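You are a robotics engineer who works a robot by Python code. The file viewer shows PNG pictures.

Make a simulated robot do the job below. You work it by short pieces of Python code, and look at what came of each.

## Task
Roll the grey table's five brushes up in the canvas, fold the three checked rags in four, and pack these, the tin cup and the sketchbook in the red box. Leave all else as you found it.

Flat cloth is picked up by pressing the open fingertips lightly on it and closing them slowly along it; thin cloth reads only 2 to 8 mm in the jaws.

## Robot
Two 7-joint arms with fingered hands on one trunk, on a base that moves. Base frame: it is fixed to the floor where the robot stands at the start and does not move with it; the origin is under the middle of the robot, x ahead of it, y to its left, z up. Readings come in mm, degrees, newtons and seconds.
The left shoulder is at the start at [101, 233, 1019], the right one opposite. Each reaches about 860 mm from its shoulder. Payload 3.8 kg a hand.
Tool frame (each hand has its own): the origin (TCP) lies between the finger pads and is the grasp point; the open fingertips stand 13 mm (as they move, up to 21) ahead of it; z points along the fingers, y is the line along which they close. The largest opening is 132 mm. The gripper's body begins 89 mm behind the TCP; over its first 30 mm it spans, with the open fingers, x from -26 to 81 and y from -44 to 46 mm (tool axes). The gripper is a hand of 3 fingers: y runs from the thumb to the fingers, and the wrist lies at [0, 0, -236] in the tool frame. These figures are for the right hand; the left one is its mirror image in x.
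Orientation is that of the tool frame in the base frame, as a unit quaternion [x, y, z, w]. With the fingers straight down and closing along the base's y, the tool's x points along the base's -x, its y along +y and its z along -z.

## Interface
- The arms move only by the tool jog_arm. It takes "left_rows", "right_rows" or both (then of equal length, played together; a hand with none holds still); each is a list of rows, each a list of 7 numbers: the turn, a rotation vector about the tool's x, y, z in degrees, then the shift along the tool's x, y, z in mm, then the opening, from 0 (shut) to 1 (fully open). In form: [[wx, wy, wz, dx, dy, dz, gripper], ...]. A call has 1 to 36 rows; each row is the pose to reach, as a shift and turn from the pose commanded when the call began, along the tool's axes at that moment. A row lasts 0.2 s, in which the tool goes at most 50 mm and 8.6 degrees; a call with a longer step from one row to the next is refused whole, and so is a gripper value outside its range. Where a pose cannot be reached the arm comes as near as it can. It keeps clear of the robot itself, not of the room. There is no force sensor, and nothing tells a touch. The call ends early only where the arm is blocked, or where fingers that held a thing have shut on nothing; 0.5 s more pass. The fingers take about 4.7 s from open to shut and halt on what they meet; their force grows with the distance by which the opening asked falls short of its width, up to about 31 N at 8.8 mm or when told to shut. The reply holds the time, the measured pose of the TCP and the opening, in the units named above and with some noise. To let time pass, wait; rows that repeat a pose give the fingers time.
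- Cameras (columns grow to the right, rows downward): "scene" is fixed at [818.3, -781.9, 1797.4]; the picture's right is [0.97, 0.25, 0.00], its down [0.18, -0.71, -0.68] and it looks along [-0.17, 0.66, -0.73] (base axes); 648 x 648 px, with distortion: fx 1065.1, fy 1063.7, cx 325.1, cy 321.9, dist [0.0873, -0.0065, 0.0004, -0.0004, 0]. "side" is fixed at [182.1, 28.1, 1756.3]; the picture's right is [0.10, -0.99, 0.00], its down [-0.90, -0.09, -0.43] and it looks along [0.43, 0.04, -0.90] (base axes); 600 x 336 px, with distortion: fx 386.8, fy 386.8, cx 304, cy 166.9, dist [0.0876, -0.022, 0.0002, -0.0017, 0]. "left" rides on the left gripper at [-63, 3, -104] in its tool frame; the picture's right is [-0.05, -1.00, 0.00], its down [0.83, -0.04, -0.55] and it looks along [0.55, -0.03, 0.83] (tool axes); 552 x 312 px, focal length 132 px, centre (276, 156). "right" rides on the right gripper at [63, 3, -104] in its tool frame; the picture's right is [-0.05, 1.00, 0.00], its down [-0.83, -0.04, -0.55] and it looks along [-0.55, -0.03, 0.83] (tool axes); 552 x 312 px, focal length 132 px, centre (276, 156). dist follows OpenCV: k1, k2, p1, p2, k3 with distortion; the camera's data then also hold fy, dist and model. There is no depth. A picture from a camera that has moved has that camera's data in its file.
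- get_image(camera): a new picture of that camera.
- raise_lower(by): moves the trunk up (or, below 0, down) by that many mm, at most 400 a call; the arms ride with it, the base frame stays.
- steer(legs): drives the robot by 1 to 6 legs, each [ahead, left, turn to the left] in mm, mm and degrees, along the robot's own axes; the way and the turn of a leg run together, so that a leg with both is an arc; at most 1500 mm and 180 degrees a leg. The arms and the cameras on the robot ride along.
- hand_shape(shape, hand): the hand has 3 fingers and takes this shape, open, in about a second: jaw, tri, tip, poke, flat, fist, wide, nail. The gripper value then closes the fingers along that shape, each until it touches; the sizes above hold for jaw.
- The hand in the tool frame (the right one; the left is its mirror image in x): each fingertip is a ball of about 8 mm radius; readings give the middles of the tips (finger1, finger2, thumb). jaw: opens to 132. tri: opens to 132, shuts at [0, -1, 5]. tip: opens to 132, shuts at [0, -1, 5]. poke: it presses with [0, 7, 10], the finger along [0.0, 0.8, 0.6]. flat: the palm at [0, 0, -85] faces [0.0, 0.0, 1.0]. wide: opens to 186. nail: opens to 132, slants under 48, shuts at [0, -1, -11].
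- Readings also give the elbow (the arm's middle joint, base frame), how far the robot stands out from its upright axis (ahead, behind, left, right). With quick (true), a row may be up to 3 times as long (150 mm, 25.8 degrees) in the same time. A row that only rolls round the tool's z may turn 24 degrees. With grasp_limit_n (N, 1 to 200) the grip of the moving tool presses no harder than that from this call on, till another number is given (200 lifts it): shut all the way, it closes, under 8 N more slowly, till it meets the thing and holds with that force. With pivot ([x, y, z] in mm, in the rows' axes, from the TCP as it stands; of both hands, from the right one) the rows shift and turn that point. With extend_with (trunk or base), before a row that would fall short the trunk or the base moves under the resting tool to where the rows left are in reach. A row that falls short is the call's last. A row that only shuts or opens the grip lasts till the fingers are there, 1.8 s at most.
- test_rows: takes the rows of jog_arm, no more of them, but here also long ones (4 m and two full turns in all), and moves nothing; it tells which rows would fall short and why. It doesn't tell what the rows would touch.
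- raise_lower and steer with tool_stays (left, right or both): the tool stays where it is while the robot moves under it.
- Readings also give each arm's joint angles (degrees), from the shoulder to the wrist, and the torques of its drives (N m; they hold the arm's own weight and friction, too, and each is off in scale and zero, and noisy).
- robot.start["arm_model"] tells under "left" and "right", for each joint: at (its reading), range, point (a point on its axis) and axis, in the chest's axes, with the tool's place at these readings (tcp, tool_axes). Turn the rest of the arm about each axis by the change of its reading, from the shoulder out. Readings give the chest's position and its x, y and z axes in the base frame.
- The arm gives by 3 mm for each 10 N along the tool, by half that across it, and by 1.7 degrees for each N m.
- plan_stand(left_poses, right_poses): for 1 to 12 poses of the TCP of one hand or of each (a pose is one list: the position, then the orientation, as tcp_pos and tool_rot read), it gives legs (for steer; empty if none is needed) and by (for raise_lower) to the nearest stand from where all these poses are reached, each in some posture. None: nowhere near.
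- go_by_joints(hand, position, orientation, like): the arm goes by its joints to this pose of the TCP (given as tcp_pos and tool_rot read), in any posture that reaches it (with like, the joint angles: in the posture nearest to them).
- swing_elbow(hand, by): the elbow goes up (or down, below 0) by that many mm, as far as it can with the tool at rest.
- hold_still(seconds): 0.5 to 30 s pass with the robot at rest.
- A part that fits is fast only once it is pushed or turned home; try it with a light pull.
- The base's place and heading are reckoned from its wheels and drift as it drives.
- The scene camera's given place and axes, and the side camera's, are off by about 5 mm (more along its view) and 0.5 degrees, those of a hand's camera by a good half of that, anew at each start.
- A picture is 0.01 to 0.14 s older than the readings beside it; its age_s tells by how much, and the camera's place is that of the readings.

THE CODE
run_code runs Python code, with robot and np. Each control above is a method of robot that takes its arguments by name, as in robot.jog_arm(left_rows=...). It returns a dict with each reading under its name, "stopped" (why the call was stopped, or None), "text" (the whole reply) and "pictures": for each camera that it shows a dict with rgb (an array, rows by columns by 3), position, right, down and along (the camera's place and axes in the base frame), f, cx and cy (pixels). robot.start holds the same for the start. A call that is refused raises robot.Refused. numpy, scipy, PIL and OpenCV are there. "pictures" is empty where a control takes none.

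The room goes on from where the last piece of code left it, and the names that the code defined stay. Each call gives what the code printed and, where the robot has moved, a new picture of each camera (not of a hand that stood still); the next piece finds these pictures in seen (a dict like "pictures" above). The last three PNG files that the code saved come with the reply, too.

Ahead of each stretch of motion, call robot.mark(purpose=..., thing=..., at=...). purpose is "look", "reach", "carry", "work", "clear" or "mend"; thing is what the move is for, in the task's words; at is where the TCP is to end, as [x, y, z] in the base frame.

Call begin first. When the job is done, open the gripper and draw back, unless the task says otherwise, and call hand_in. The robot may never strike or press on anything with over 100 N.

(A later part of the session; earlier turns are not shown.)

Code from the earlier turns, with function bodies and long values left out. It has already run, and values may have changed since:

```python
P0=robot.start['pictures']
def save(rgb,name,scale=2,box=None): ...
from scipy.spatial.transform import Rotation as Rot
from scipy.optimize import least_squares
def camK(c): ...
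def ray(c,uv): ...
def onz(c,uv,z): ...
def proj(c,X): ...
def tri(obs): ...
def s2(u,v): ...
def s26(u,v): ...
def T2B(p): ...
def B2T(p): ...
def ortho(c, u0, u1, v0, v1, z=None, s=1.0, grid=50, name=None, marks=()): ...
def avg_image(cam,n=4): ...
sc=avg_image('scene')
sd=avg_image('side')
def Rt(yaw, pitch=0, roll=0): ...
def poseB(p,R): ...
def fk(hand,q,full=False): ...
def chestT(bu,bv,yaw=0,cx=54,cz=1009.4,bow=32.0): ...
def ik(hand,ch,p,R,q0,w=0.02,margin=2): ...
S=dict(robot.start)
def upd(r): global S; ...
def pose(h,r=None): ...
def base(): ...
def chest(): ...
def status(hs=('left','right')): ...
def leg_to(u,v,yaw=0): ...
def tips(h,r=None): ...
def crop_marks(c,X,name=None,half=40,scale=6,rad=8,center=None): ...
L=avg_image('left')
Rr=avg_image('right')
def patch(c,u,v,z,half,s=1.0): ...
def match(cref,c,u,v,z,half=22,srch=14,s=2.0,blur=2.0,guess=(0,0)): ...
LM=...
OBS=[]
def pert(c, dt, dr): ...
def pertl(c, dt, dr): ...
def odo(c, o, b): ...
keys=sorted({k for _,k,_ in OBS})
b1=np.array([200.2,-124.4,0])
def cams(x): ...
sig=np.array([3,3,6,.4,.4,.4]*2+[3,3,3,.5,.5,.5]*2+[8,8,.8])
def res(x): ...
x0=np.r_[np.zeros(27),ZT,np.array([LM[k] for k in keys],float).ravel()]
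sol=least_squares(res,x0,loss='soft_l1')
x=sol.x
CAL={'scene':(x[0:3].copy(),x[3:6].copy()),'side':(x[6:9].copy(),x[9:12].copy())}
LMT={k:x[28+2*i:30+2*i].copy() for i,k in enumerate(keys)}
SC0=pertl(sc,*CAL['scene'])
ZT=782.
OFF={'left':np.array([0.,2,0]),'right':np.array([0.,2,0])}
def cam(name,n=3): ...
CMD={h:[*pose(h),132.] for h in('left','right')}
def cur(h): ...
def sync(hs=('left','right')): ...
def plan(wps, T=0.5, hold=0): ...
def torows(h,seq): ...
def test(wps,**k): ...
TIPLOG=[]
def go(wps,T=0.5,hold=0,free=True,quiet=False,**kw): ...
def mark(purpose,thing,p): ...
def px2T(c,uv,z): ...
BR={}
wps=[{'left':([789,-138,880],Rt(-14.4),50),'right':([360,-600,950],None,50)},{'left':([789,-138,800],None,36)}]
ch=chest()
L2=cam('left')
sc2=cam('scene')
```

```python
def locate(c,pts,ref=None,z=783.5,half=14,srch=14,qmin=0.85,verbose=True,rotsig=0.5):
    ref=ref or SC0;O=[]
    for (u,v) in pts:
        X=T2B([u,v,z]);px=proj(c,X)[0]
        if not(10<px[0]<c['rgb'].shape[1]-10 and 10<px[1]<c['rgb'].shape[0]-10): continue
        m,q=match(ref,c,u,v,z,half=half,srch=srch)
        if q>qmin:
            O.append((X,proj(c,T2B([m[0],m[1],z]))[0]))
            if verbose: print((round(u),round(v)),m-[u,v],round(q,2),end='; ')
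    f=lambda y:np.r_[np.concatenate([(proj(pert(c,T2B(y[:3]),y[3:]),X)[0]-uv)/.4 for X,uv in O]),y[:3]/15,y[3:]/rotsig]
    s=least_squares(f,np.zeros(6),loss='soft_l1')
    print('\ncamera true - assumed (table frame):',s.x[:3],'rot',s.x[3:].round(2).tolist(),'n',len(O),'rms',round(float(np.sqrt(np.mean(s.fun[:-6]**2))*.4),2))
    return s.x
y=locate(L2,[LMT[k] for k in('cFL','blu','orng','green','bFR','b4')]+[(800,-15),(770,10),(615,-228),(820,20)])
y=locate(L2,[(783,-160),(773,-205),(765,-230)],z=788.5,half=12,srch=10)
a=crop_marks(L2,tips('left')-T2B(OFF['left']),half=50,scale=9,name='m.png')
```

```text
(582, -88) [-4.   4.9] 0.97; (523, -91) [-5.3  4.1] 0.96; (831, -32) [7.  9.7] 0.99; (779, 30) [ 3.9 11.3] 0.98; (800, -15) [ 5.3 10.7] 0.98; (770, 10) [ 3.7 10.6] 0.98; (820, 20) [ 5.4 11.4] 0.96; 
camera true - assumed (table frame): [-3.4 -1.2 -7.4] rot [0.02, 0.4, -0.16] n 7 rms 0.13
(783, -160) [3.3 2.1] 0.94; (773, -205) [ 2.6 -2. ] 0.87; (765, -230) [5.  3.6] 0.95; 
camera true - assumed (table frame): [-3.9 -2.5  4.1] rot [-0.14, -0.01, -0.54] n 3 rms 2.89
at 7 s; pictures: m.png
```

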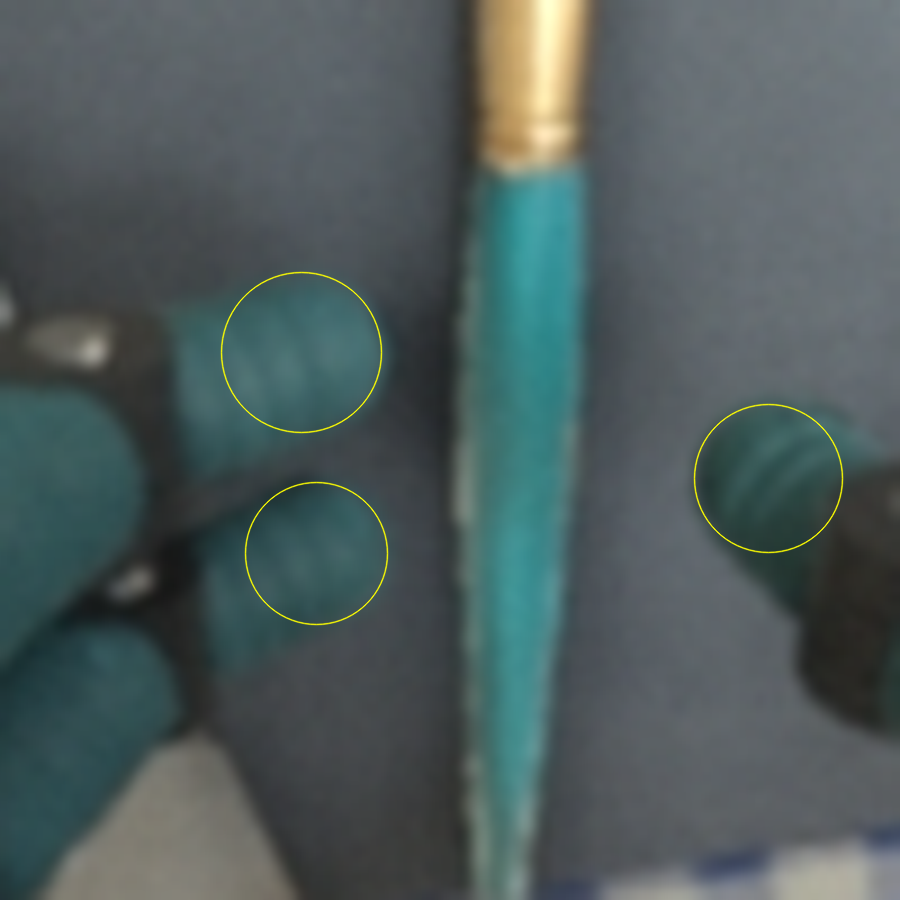

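```python
OFF['left']=np.array([3.8,3.0,7.0])
mark('reach','teal brush',[788.7,-136.7,794])
t0=S['left_joint torques']
r=go([{'left':([788.7,-136.7,803],None,30),'v':80},{'left':([788.7,-136.7,793.5],None,30),'v':25}],T=0.3,free=False)
print(t0,S['left_joint torques'])
sc2=cam('scene')
a=crop_marks(sc2,tips('left')-T2B(OFF['left']),half=60,scale=7,name='m.png')
```

```text
t=8.1 rows=5 left at [ 788.1 -137.9  793.3] err [-0.6 -1.2 -0.2] [-0.  -0.2 -0.1] w 29.6 tips [[-12.1, 23.0, 4.8], [11.8, 21.9, 4.7], [-0.1, -24.0, 4.0]] q [122.3, 35.9, -78.9, 54.2, -85.5, 89.6, -148.5]
[19.74, 6.37, 6.55, -0.53, -0.03, 0.08, -0.09] [18.8, 7.48, 5.79, -1.59, -0.73, -0.87, -0.03]
at 8 s; pictures: scene, left, side, m.png
```

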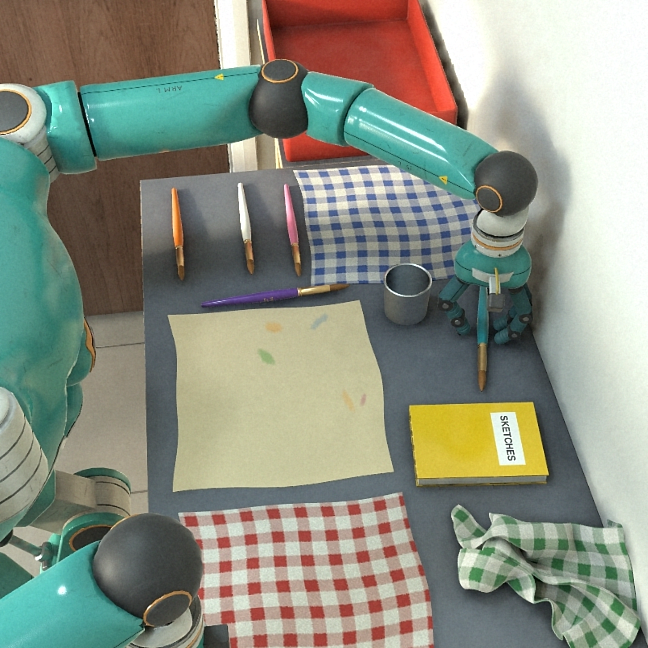

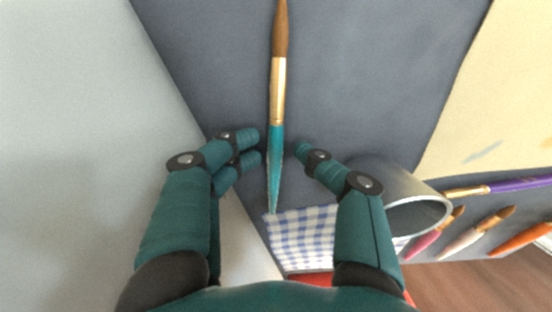

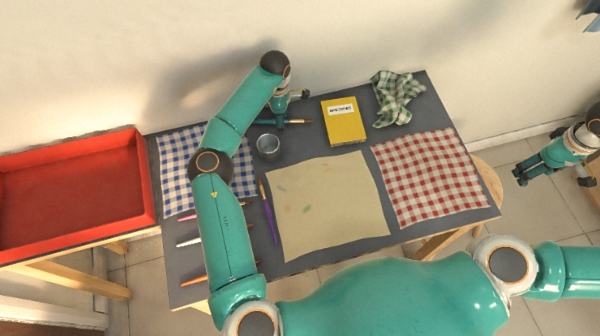

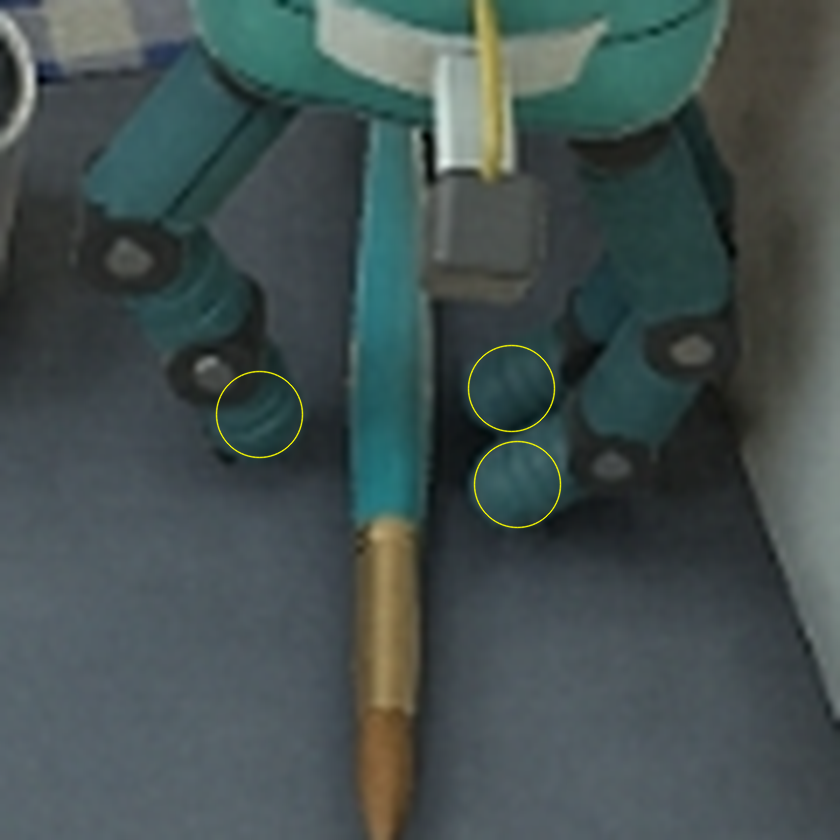

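```python
mark('reach','teal brush',[788.7,-136.7,794])
r=go([{'left':(None,None,0),'gv':200}],T=0.0,hold=0,free=False,grasp_limit_n=10)
print(S['left_joint torques'])
```

```text
t=9.8 rows=1 left at [ 789.2 -137.4  793. ] err [ 0.5 -0.7 -0.5] [ 0.1 -0.   0. ] w 9.1 tips [[-11.9, 11.9, 5.1], [12.5, 12.9, 4.8], [-0.3, -12.3, 3.9]] q [122.3, 35.5, -78.9, 53.2, -85.3, 89.9, -149.0]
[19.58, 6.58, 6.31, -0.48, -0.09, -0.05, -0.02]
at 10 s; pictures: scene, left, side
```

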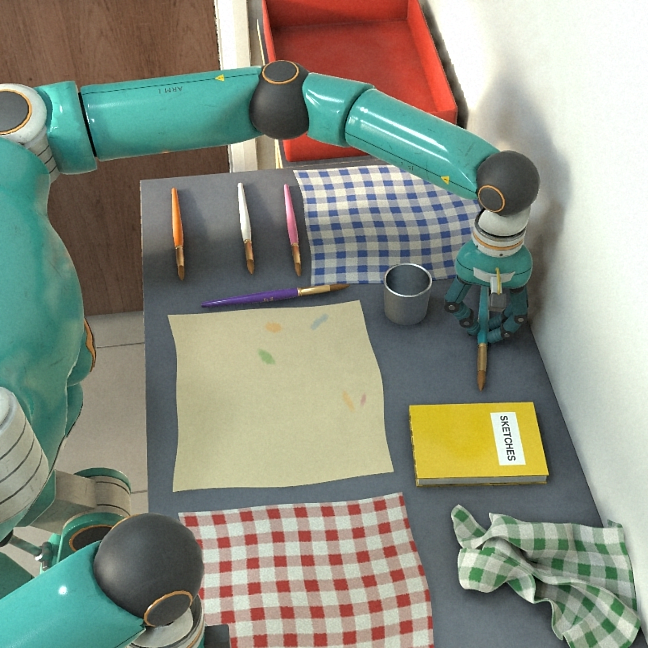

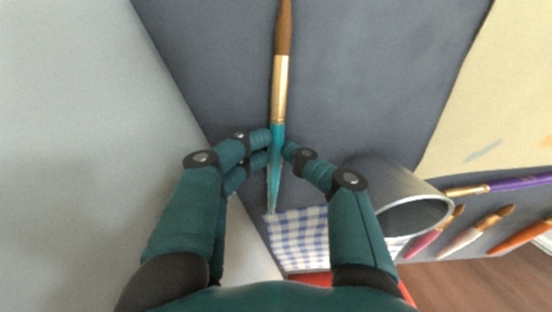

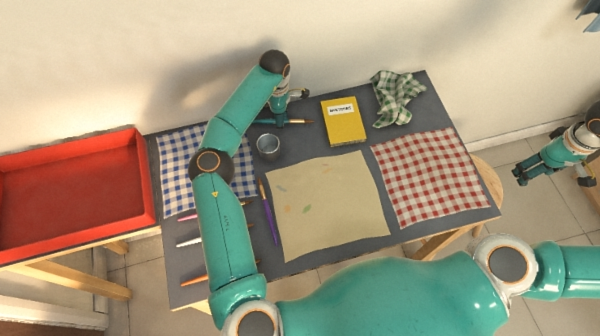

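```python
YW=88.2
mark('carry','teal brush',[515,-140,796])
r=go([{'left':([786,-137,815],None,None),'v':80},{'left':([778,-140,885],None,None),'v':160},{'left':([660,-150,885],Rt(32),None)},{'left':([515,-140,825],Rt(YW),None)},{'left':([515,-140,796.5],None,None),'v':50}])
L2=cam('left');sc2=cam('scene')
y=locate(L2,[LMT[k] for k in('cFL','blu','orng','green','cNL','cNR','cFR')]+[(615,-228)])
a=crop_marks(sc2,tips('left')-T2B(OFF['left']),half=110,scale=4,name='m.png')
```

```text
t=14.5 rows=22 left at [ 515.3 -140.9  796.3] err [ 0.3 -0.9 -0.2] [-0.2  0.3 -0. ] w 9.1 tips [[-11.9, 11.9, 5.1], [12.5, 12.9, 4.8], [-0.3, -12.3, 3.9]] q [127.7, 56.1, -84.0, 126.5, -81.2, 80.2, 6.3]
(384, -327) [9.4 6.4] 0.98; 
camera true - assumed (table frame): [-2.7  0.2  4.1] rot [-0.02, 0.01, -0.01] n 1 rms 0.0
at 15 s; pictures: scene, left, side, m.png
```

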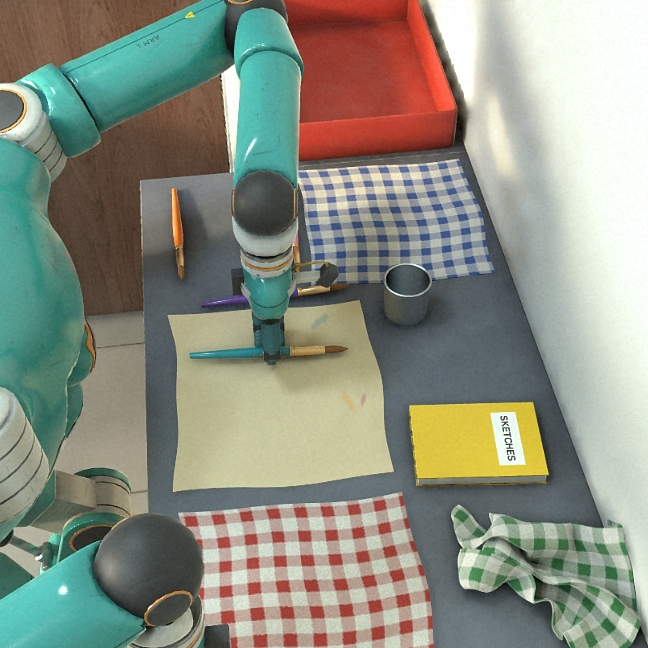

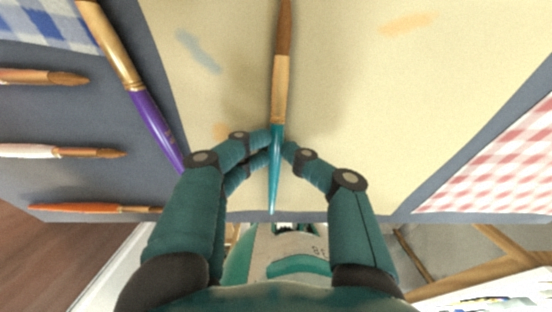

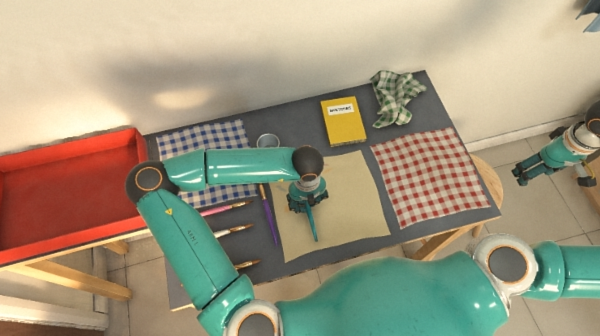

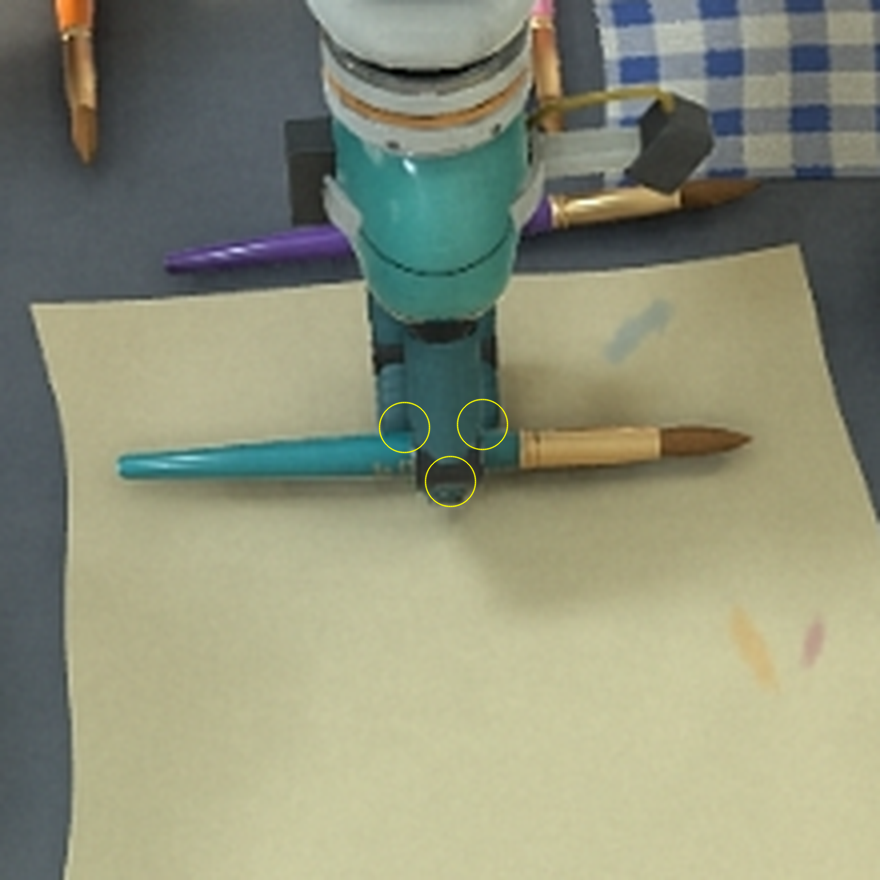

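```python
ortho(L2,360,680,-440,60,z=783.5,s=2.5,grid=20,name='o1.png',marks=[LMT[k] for k in('cFL','blu','orng','green','cNL','cNR','cFR','rNL','bNR')])
y=locate(L2,[LMT[k] for k in('blu','cNR','rNL','r1','bNR')]+[(602,-225),(450,-380),(500,-380),(600,0),(470,-400)],srch=18,half=16,qmin=.75)
A=px2T(sc2,(proj(sc2,T2B([515,-140,790]))[0]),790)
ortho(sc2,380,660,-220,-20,z=790.5,s=4,grid=20,name='o2.png');
```

```text
(384, -327) [9.4 6.3] 0.98; (448, -417) [ 7.2 10.6] 0.95; (581, -23) [1.1 1.6] 0.97; (450, -380) [6.  7.4] 0.95; (500, -380) [4.8 6.4] 0.98; (470, -400) [6.7 8.9] 0.96; 
camera true - assumed (table frame): [-0.1  0.9 -0. ] rot [-0.82, 0.45, -0.23] n 6 rms 0.27
at 15 s; pictures: o1.png, o2.png
```

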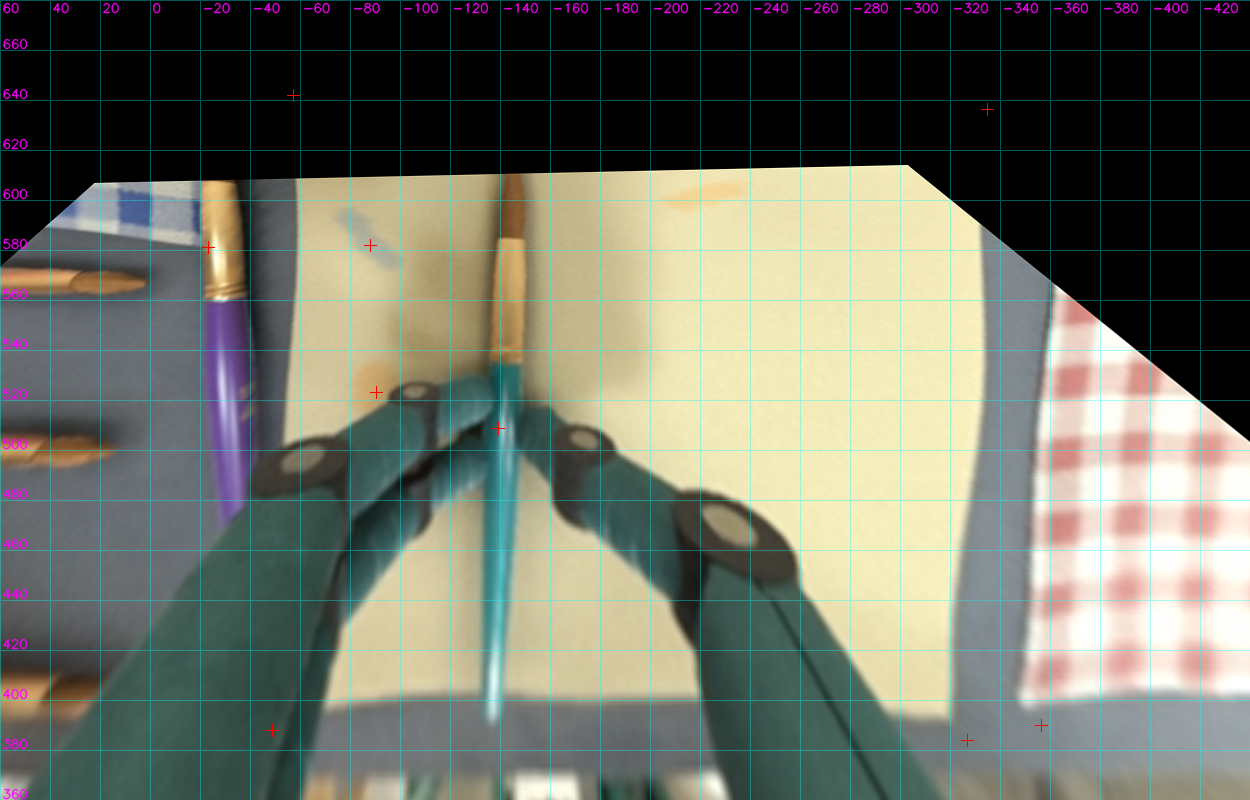

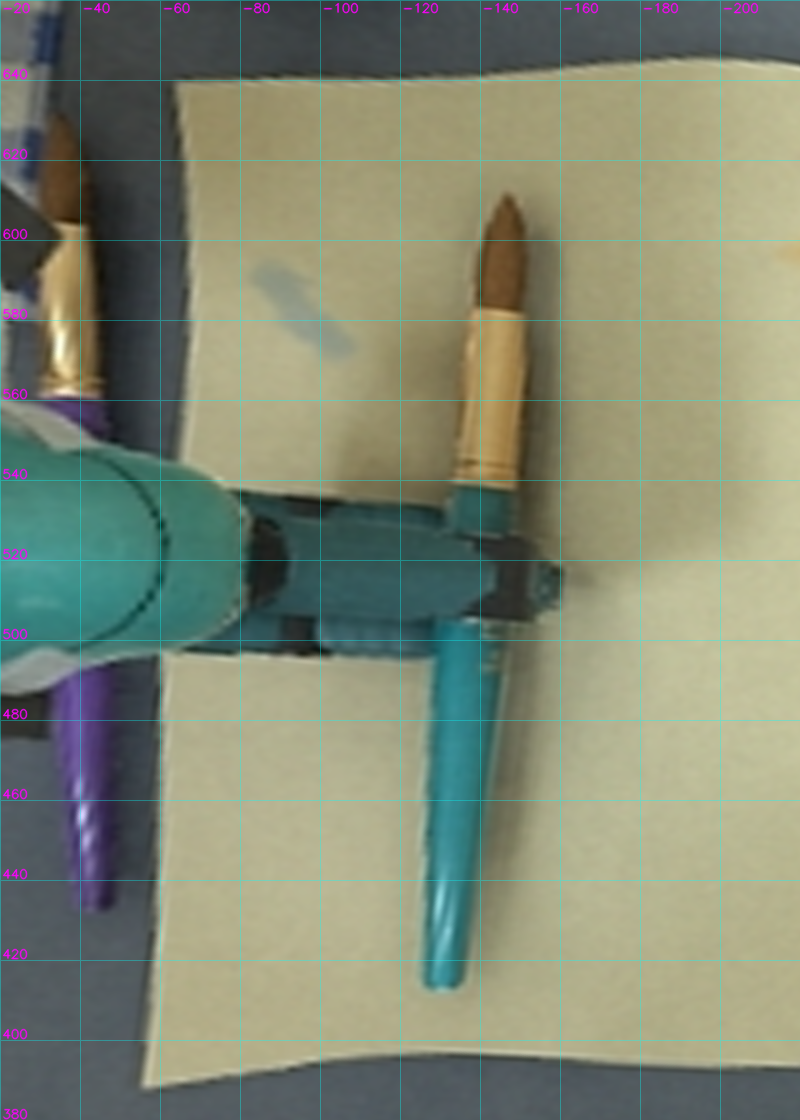

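```python
mark('carry','teal brush',[520,-140,795])
r=go([{'left':([520,-140,795],None,None),'v':30}],T=0.2,quiet=True)
CMD['left'][2]=9.
mark('reach','purple brush',[535,-36.5,815])
r=go([{'left':(None,None,25),'t':0.7},{'left':([520,-140,830],None,None),'v':120},{'left':([535,-36.5,835],Rt(92.3),None)},{'left':([535,-36.5,815],None,None),'v':80}],T=0.4)
L2=cam('left');sc2=cam('scene')
ortho(L2,400,640,-220,60,z=789,s=4,grid=20,name='o1.png',marks=[[535,-37.2]])
ortho(sc2,380,660,-220,-20,z=790.5,s=4,grid=20,name='o2.png');
```

```text
t=18.4 rows=11 left at [535.1 -36.4 816. ] err [0.1 0.1 1. ] [ 0.4  0.1 -0.1] w 24.3 tips [[-12.0, 19.1, 5.1], [11.9, 19.4, 5.3], [-0.5, -21.0, 4.1]] q [125.4, 76.6, -82.7, 131.0, -78.6, 82.6, -5.7]
at 18 s; pictures: scene, left, side, o1.png, o2.png
```

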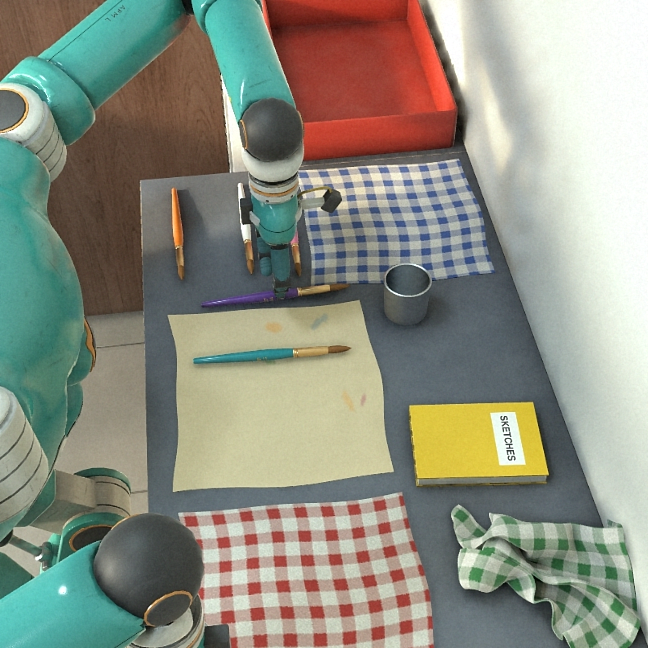

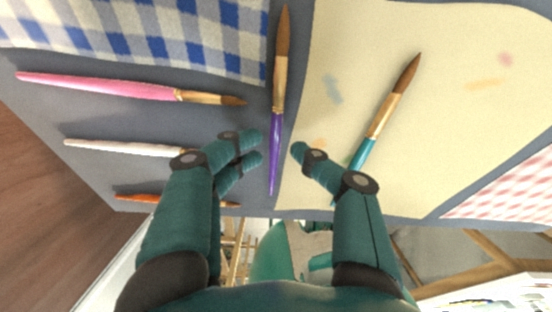

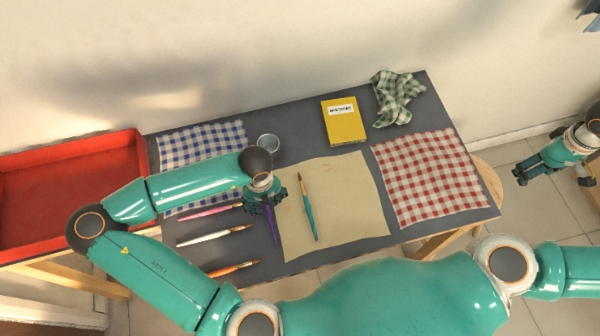

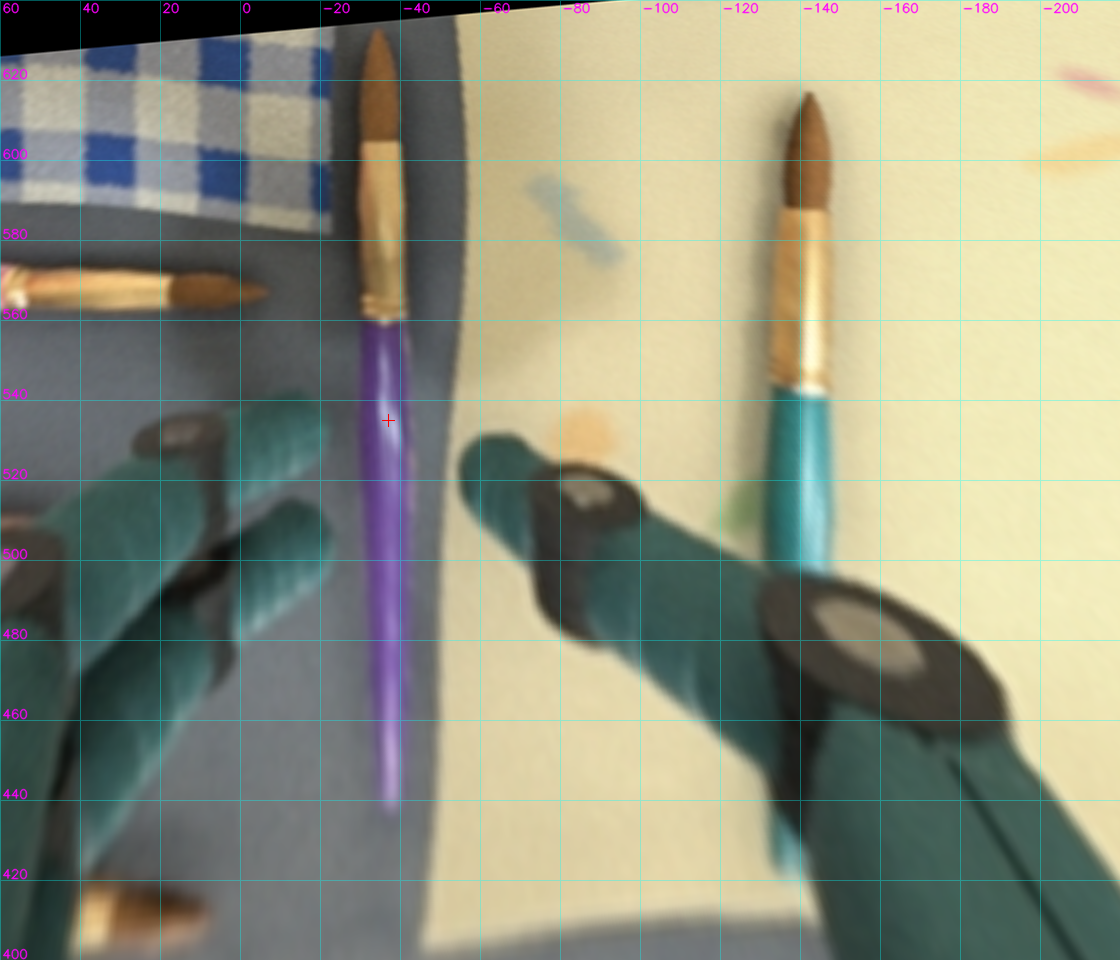

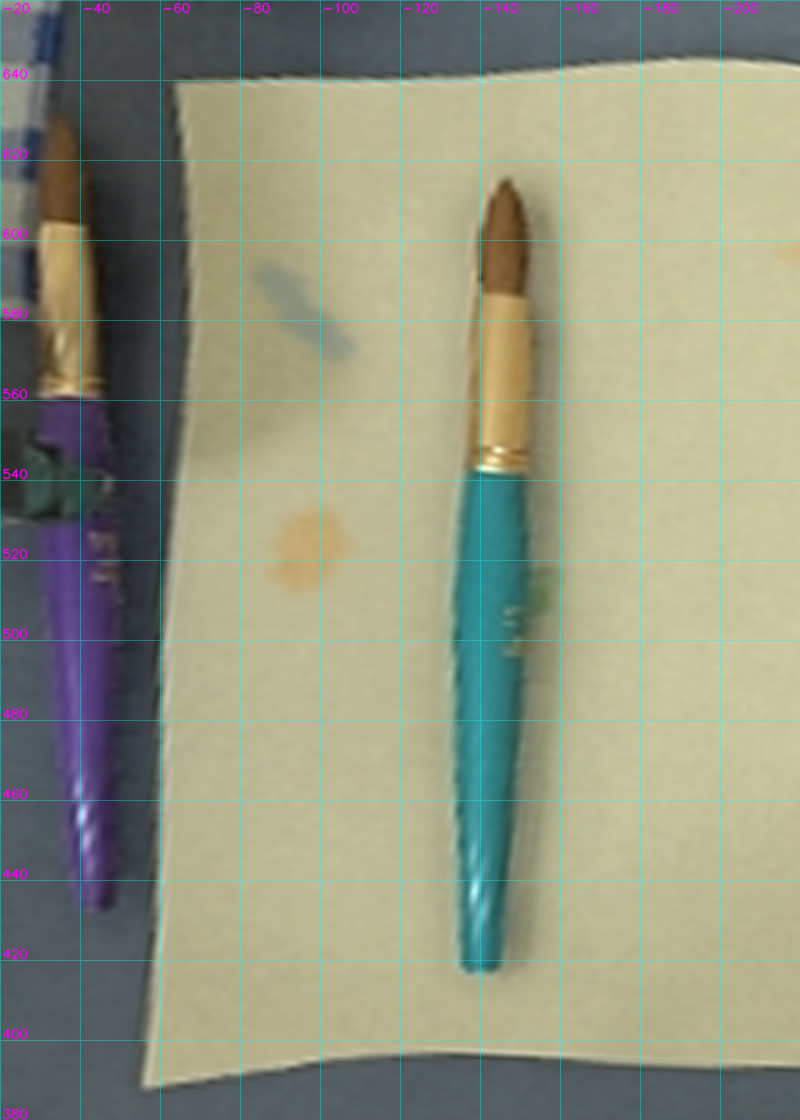

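```python
def grip(hs,g=0,lim=None,**k):
    kw={} if lim is None else {'grasp_limit_n':lim}
    return go([{**{h:(None,None,g) for h in ([hs] if isinstance(hs,str) else hs)},'gv':1e4}],T=0.0,free=False,**kw,**k)
mark('reach','purple brush',[534,-36,794])
r=go([{'left':([534,-36,794.3],Rt(91.5),23),'v':50}],T=0.3,free=False)
r=grip('left',0,10)
if S['left_grip_width']>6:
    mark('carry','purple brush',[521,-156,811])
    r=go([{'left':([534,-36,835],None,None),'v':100},{'left':([521,-156,835],Rt(YW),None)},{'left':([521,-156,811],None,None),'v':60}],T=0.4)
sc2=cam('scene');ortho(sc2,380,660,-220,-20,z=790.5,s=4,grid=20,name='o2.png');
save(cam('left')['rgb'],'l.png',5,(176,0,376,240))
```

```text
t=19.7 rows=4 left at [533.8 -36.5 794.4] err [-0.2 -0.5  0.1] [0.4 0.1 0.3] w 22.8 tips [[-12.0, 19.1, 5.1], [11.4, 18.4, 5.2], [-0.5, -21.0, 4.1]] q [122.7, 75.8, -83.9, 131.7, -82.1, 80.9, -5.1]
t=21.0 rows=1 left at [534.5 -37.  796.6] err [ 0.5 -1.   2.3] [ 0.3 -0.1  0.3] w 5.1 tips [[-11.8, 8.9, 4.1], [12.4, 9.6, 4.4], [0.3, -7.0, 2.1]] q [122.9, 75.9, -83.7, 131.6, -81.9, 81.0, -5.2]
at 21 s; pictures: scene, left, side, o2.png, l.png
```

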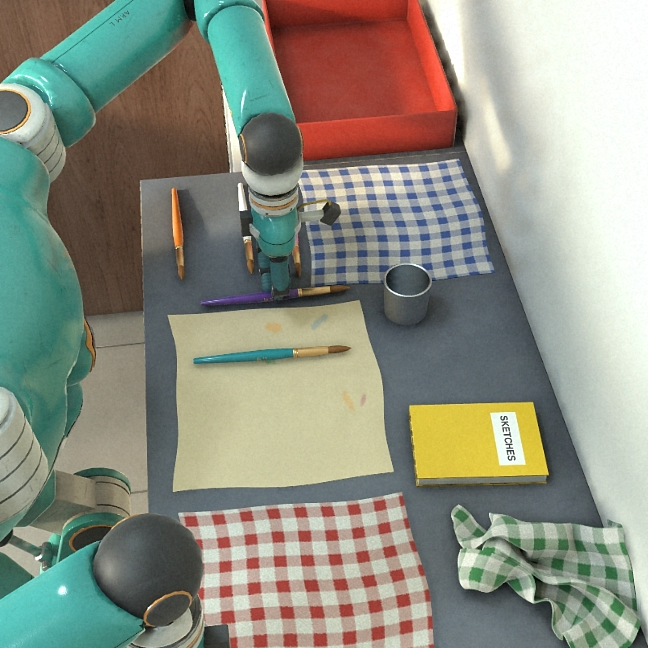

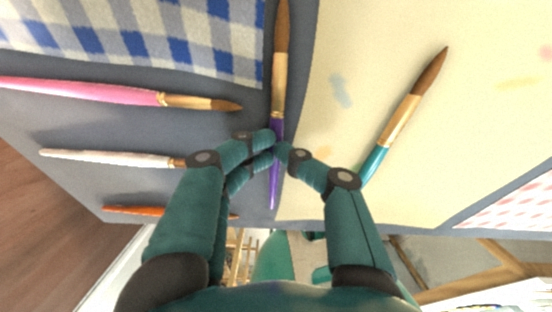

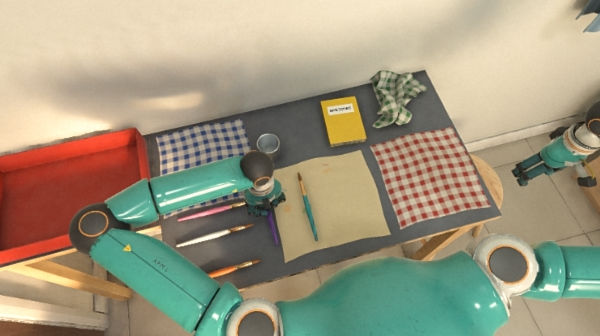

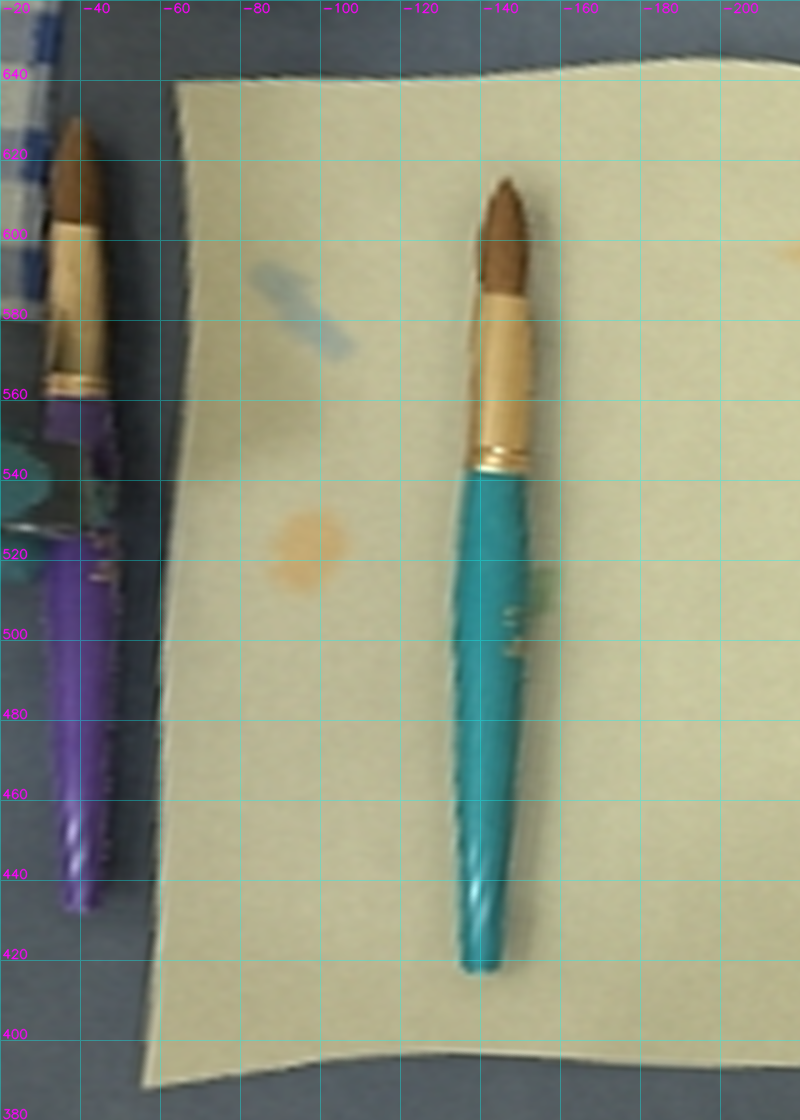

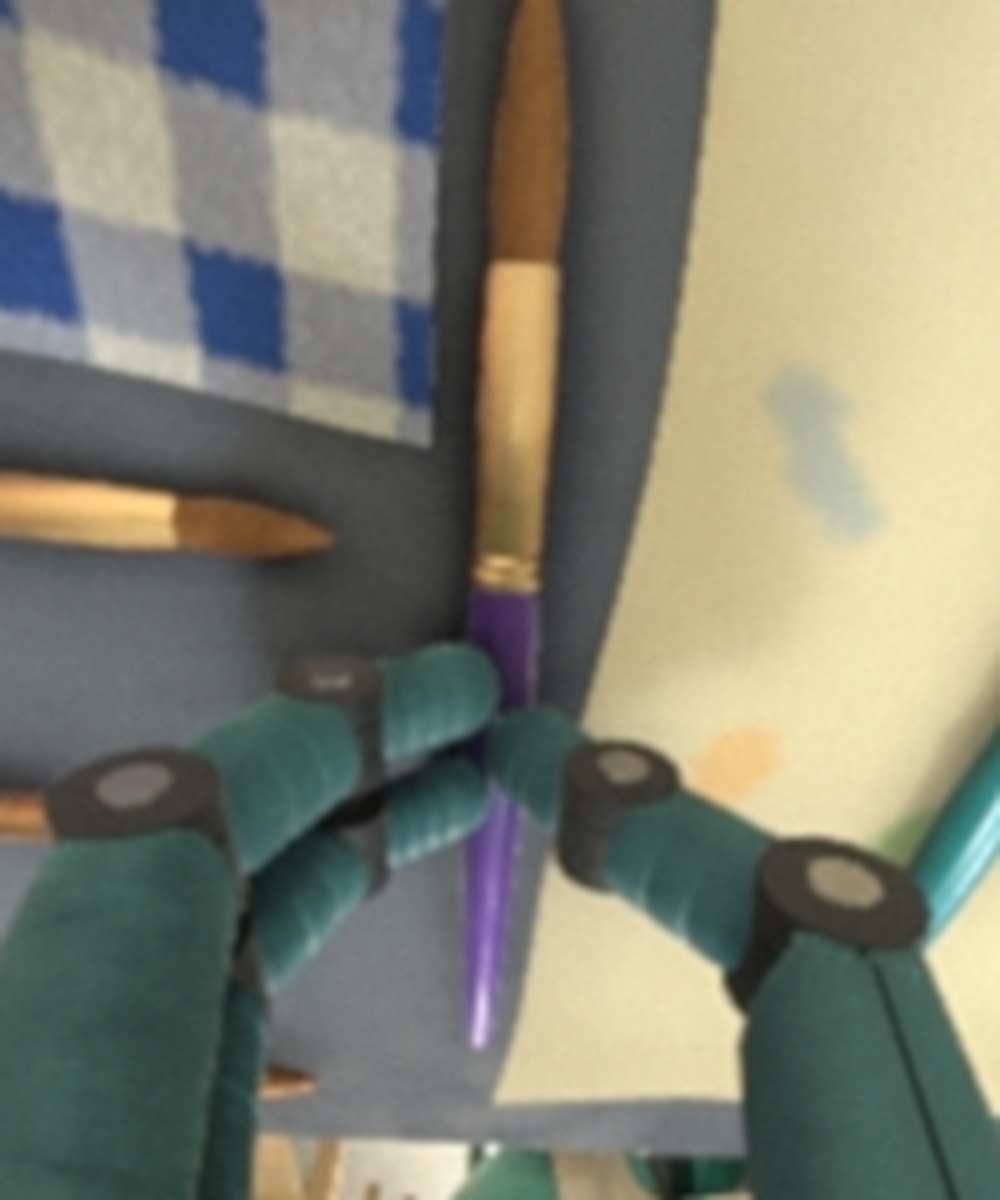

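```python
mark('mend','purple brush',[534,-37,789])
CMD['left'][2]=4.
r=go([{'left':([534,-37,796],None,22),'t':0.8},{'left':([534,-37,788.5],None,22),'v':20}],T=0.2,free=False)
print(S['left_joint torques'])
save(cam('left')['rgb'],'l.png',5,(176,0,376,240))
```

```text
t=23.3 rows=7 left at [534.4 -38.4 790.6] err [ 0.4 -1.4  2.1] [ 0.2 -0.2  0.3] w 22.8 tips [[-12.0, 18.6, 4.5], [12.2, 18.5, 4.5], [-0.1, -19.1, 4.2]] q [122.2, 75.4, -84.0, 131.6, -82.8, 80.5, -4.8]
[10.5, 3.66, 6.0, -0.86, -0.26, 0.12, -0.05]
at 23 s; pictures: scene, left, side, l.png
```

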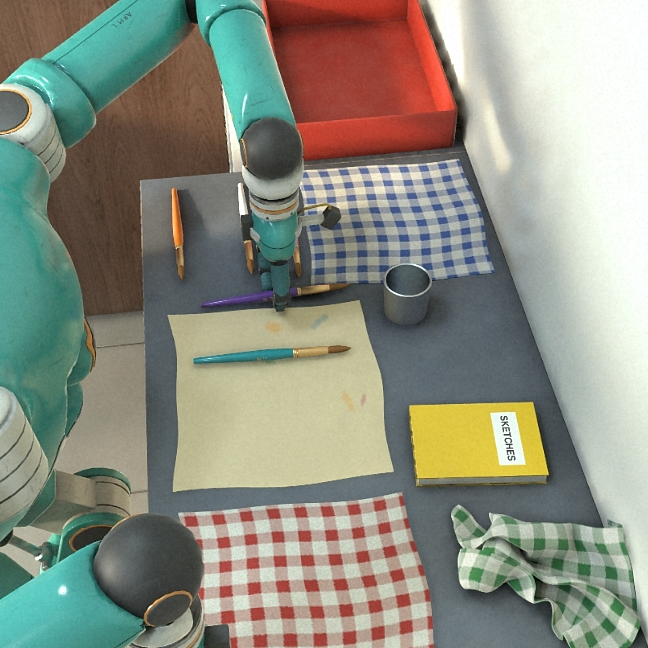

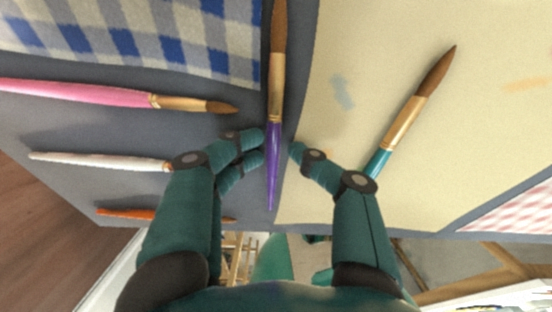

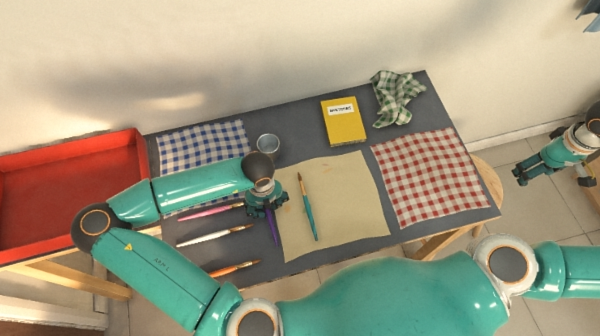

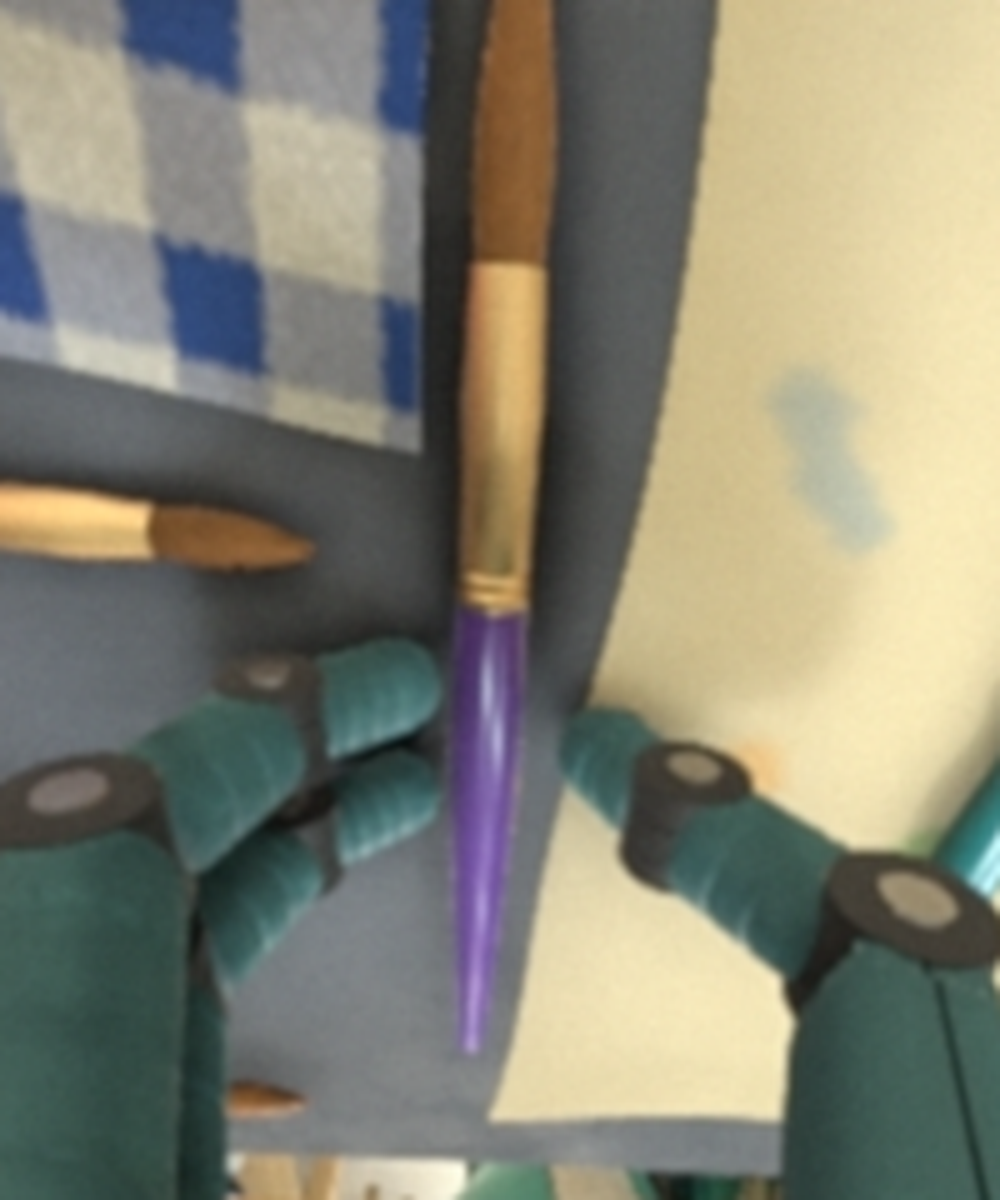

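```python
OFF['left']=np.array([3.8,3.5,3.0])   # table touch now at TCP z = 795
mark('reach','purple brush',[534,-36,795.5])
r=go([{'left':([534,-35.5,796],None,20),'t':.3},{'left':([534,-36,795.3],None,14),'t':.3}],T=0.2,free=False)
r=grip('left',0,8)
save(cam('left')['rgb'],'l.png',5,(176,0,376,240))
```

```text
t=24.7 rows=4 left at [533.8 -36.2 795.7] err [-0.2 -0.2  0.4] [ 0.2 -0.2  0.3] w 15.0 tips [[-12.4, 14.0, 5.4], [12.0, 14.1, 4.9], [-0.5, -13.8, 2.7]] q [122.2, 76.0, -83.8, 131.9, -82.6, 80.6, -5.2]
t=25.5 rows=1 left at [533.8 -36.2 795.7] err [-0.2 -0.2  0.4] [ 0.2 -0.2  0.3] w 8.0 tips [[-12.1, 11.2, 5.0], [12.3, 12.0, 5.1], [0.1, -13.1, 4.0]] q [122.2, 76.0, -83.8, 131.9, -82.6, 80.6, -5.2]
at 26 s; pictures: scene, left, side, l.png
```

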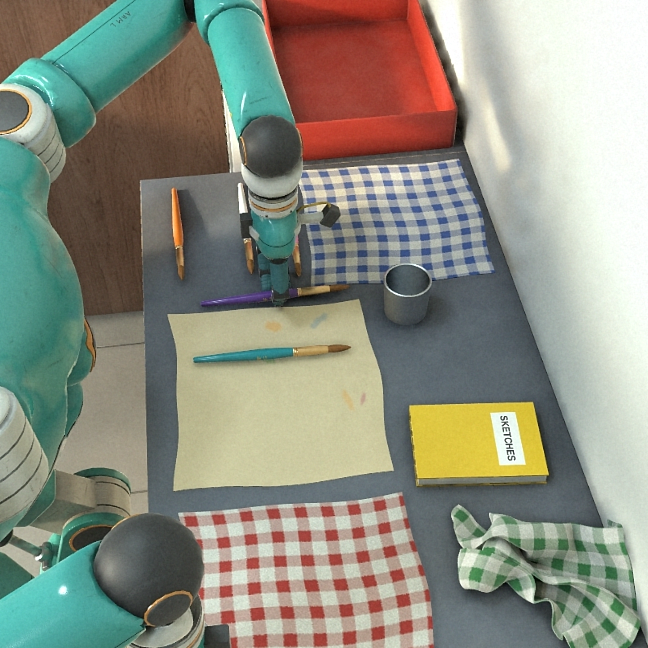

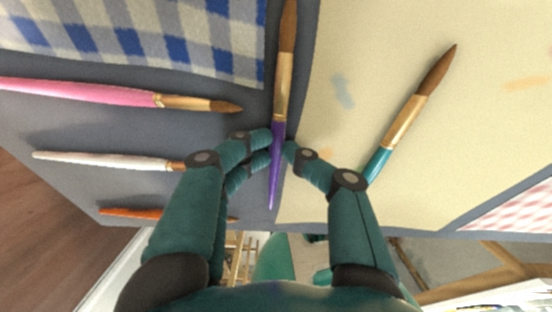

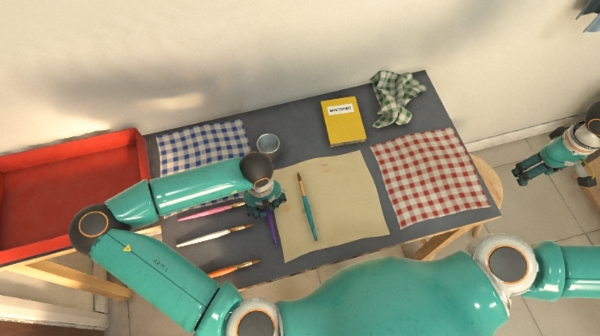

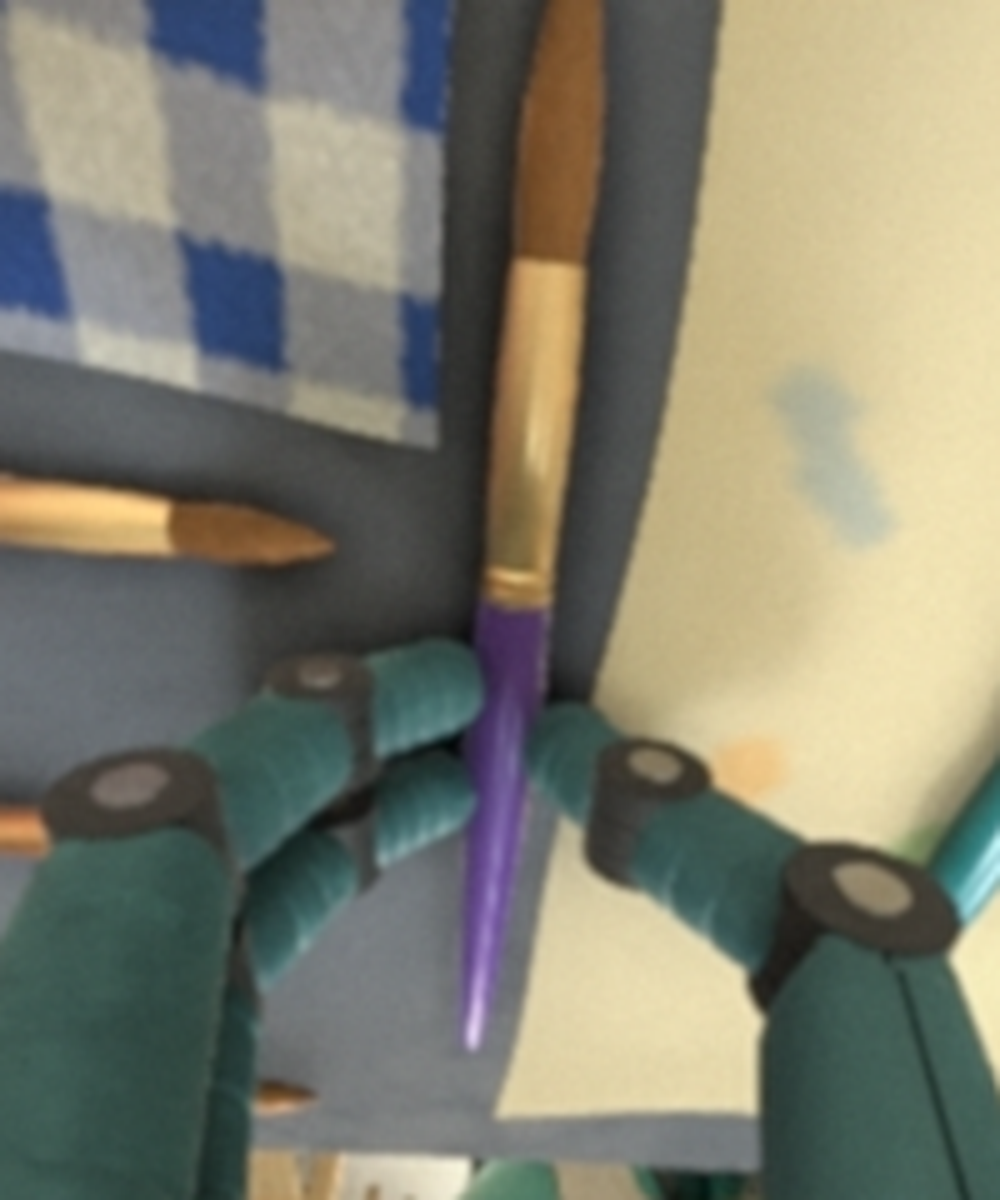

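```python
mark('carry','purple brush',[520,-152,811])
r=go([{'left':([534,-36,835],None,None),'v':100},{'left':([520,-152,835],Rt(90),None)},{'left':([520,-152,811],None,None),'v':60}],T=0.4)
L2=cam('left');sc2=cam('scene');ortho(sc2,380,660,-220,-20,z=790.5,s=4,grid=20,name='o2.png');
save(L2['rgb'],'l.png',5,(176,0,376,240))
```

```text
t=27.7 rows=9 left at [ 520.4 -153.1  810.7] err [ 0.4 -1.1 -0.3] [-0.2 -0.1  0. ] w 8.2 tips [[-12.1, 11.2, 5.0], [12.3, 12.0, 5.1], [0.1, -13.1, 4.0]] q [129.1, 54.3, -83.6, 124.3, -80.0, 80.8, 8.0]
at 28 s; pictures: scene, left, side, o2.png, l.png
```

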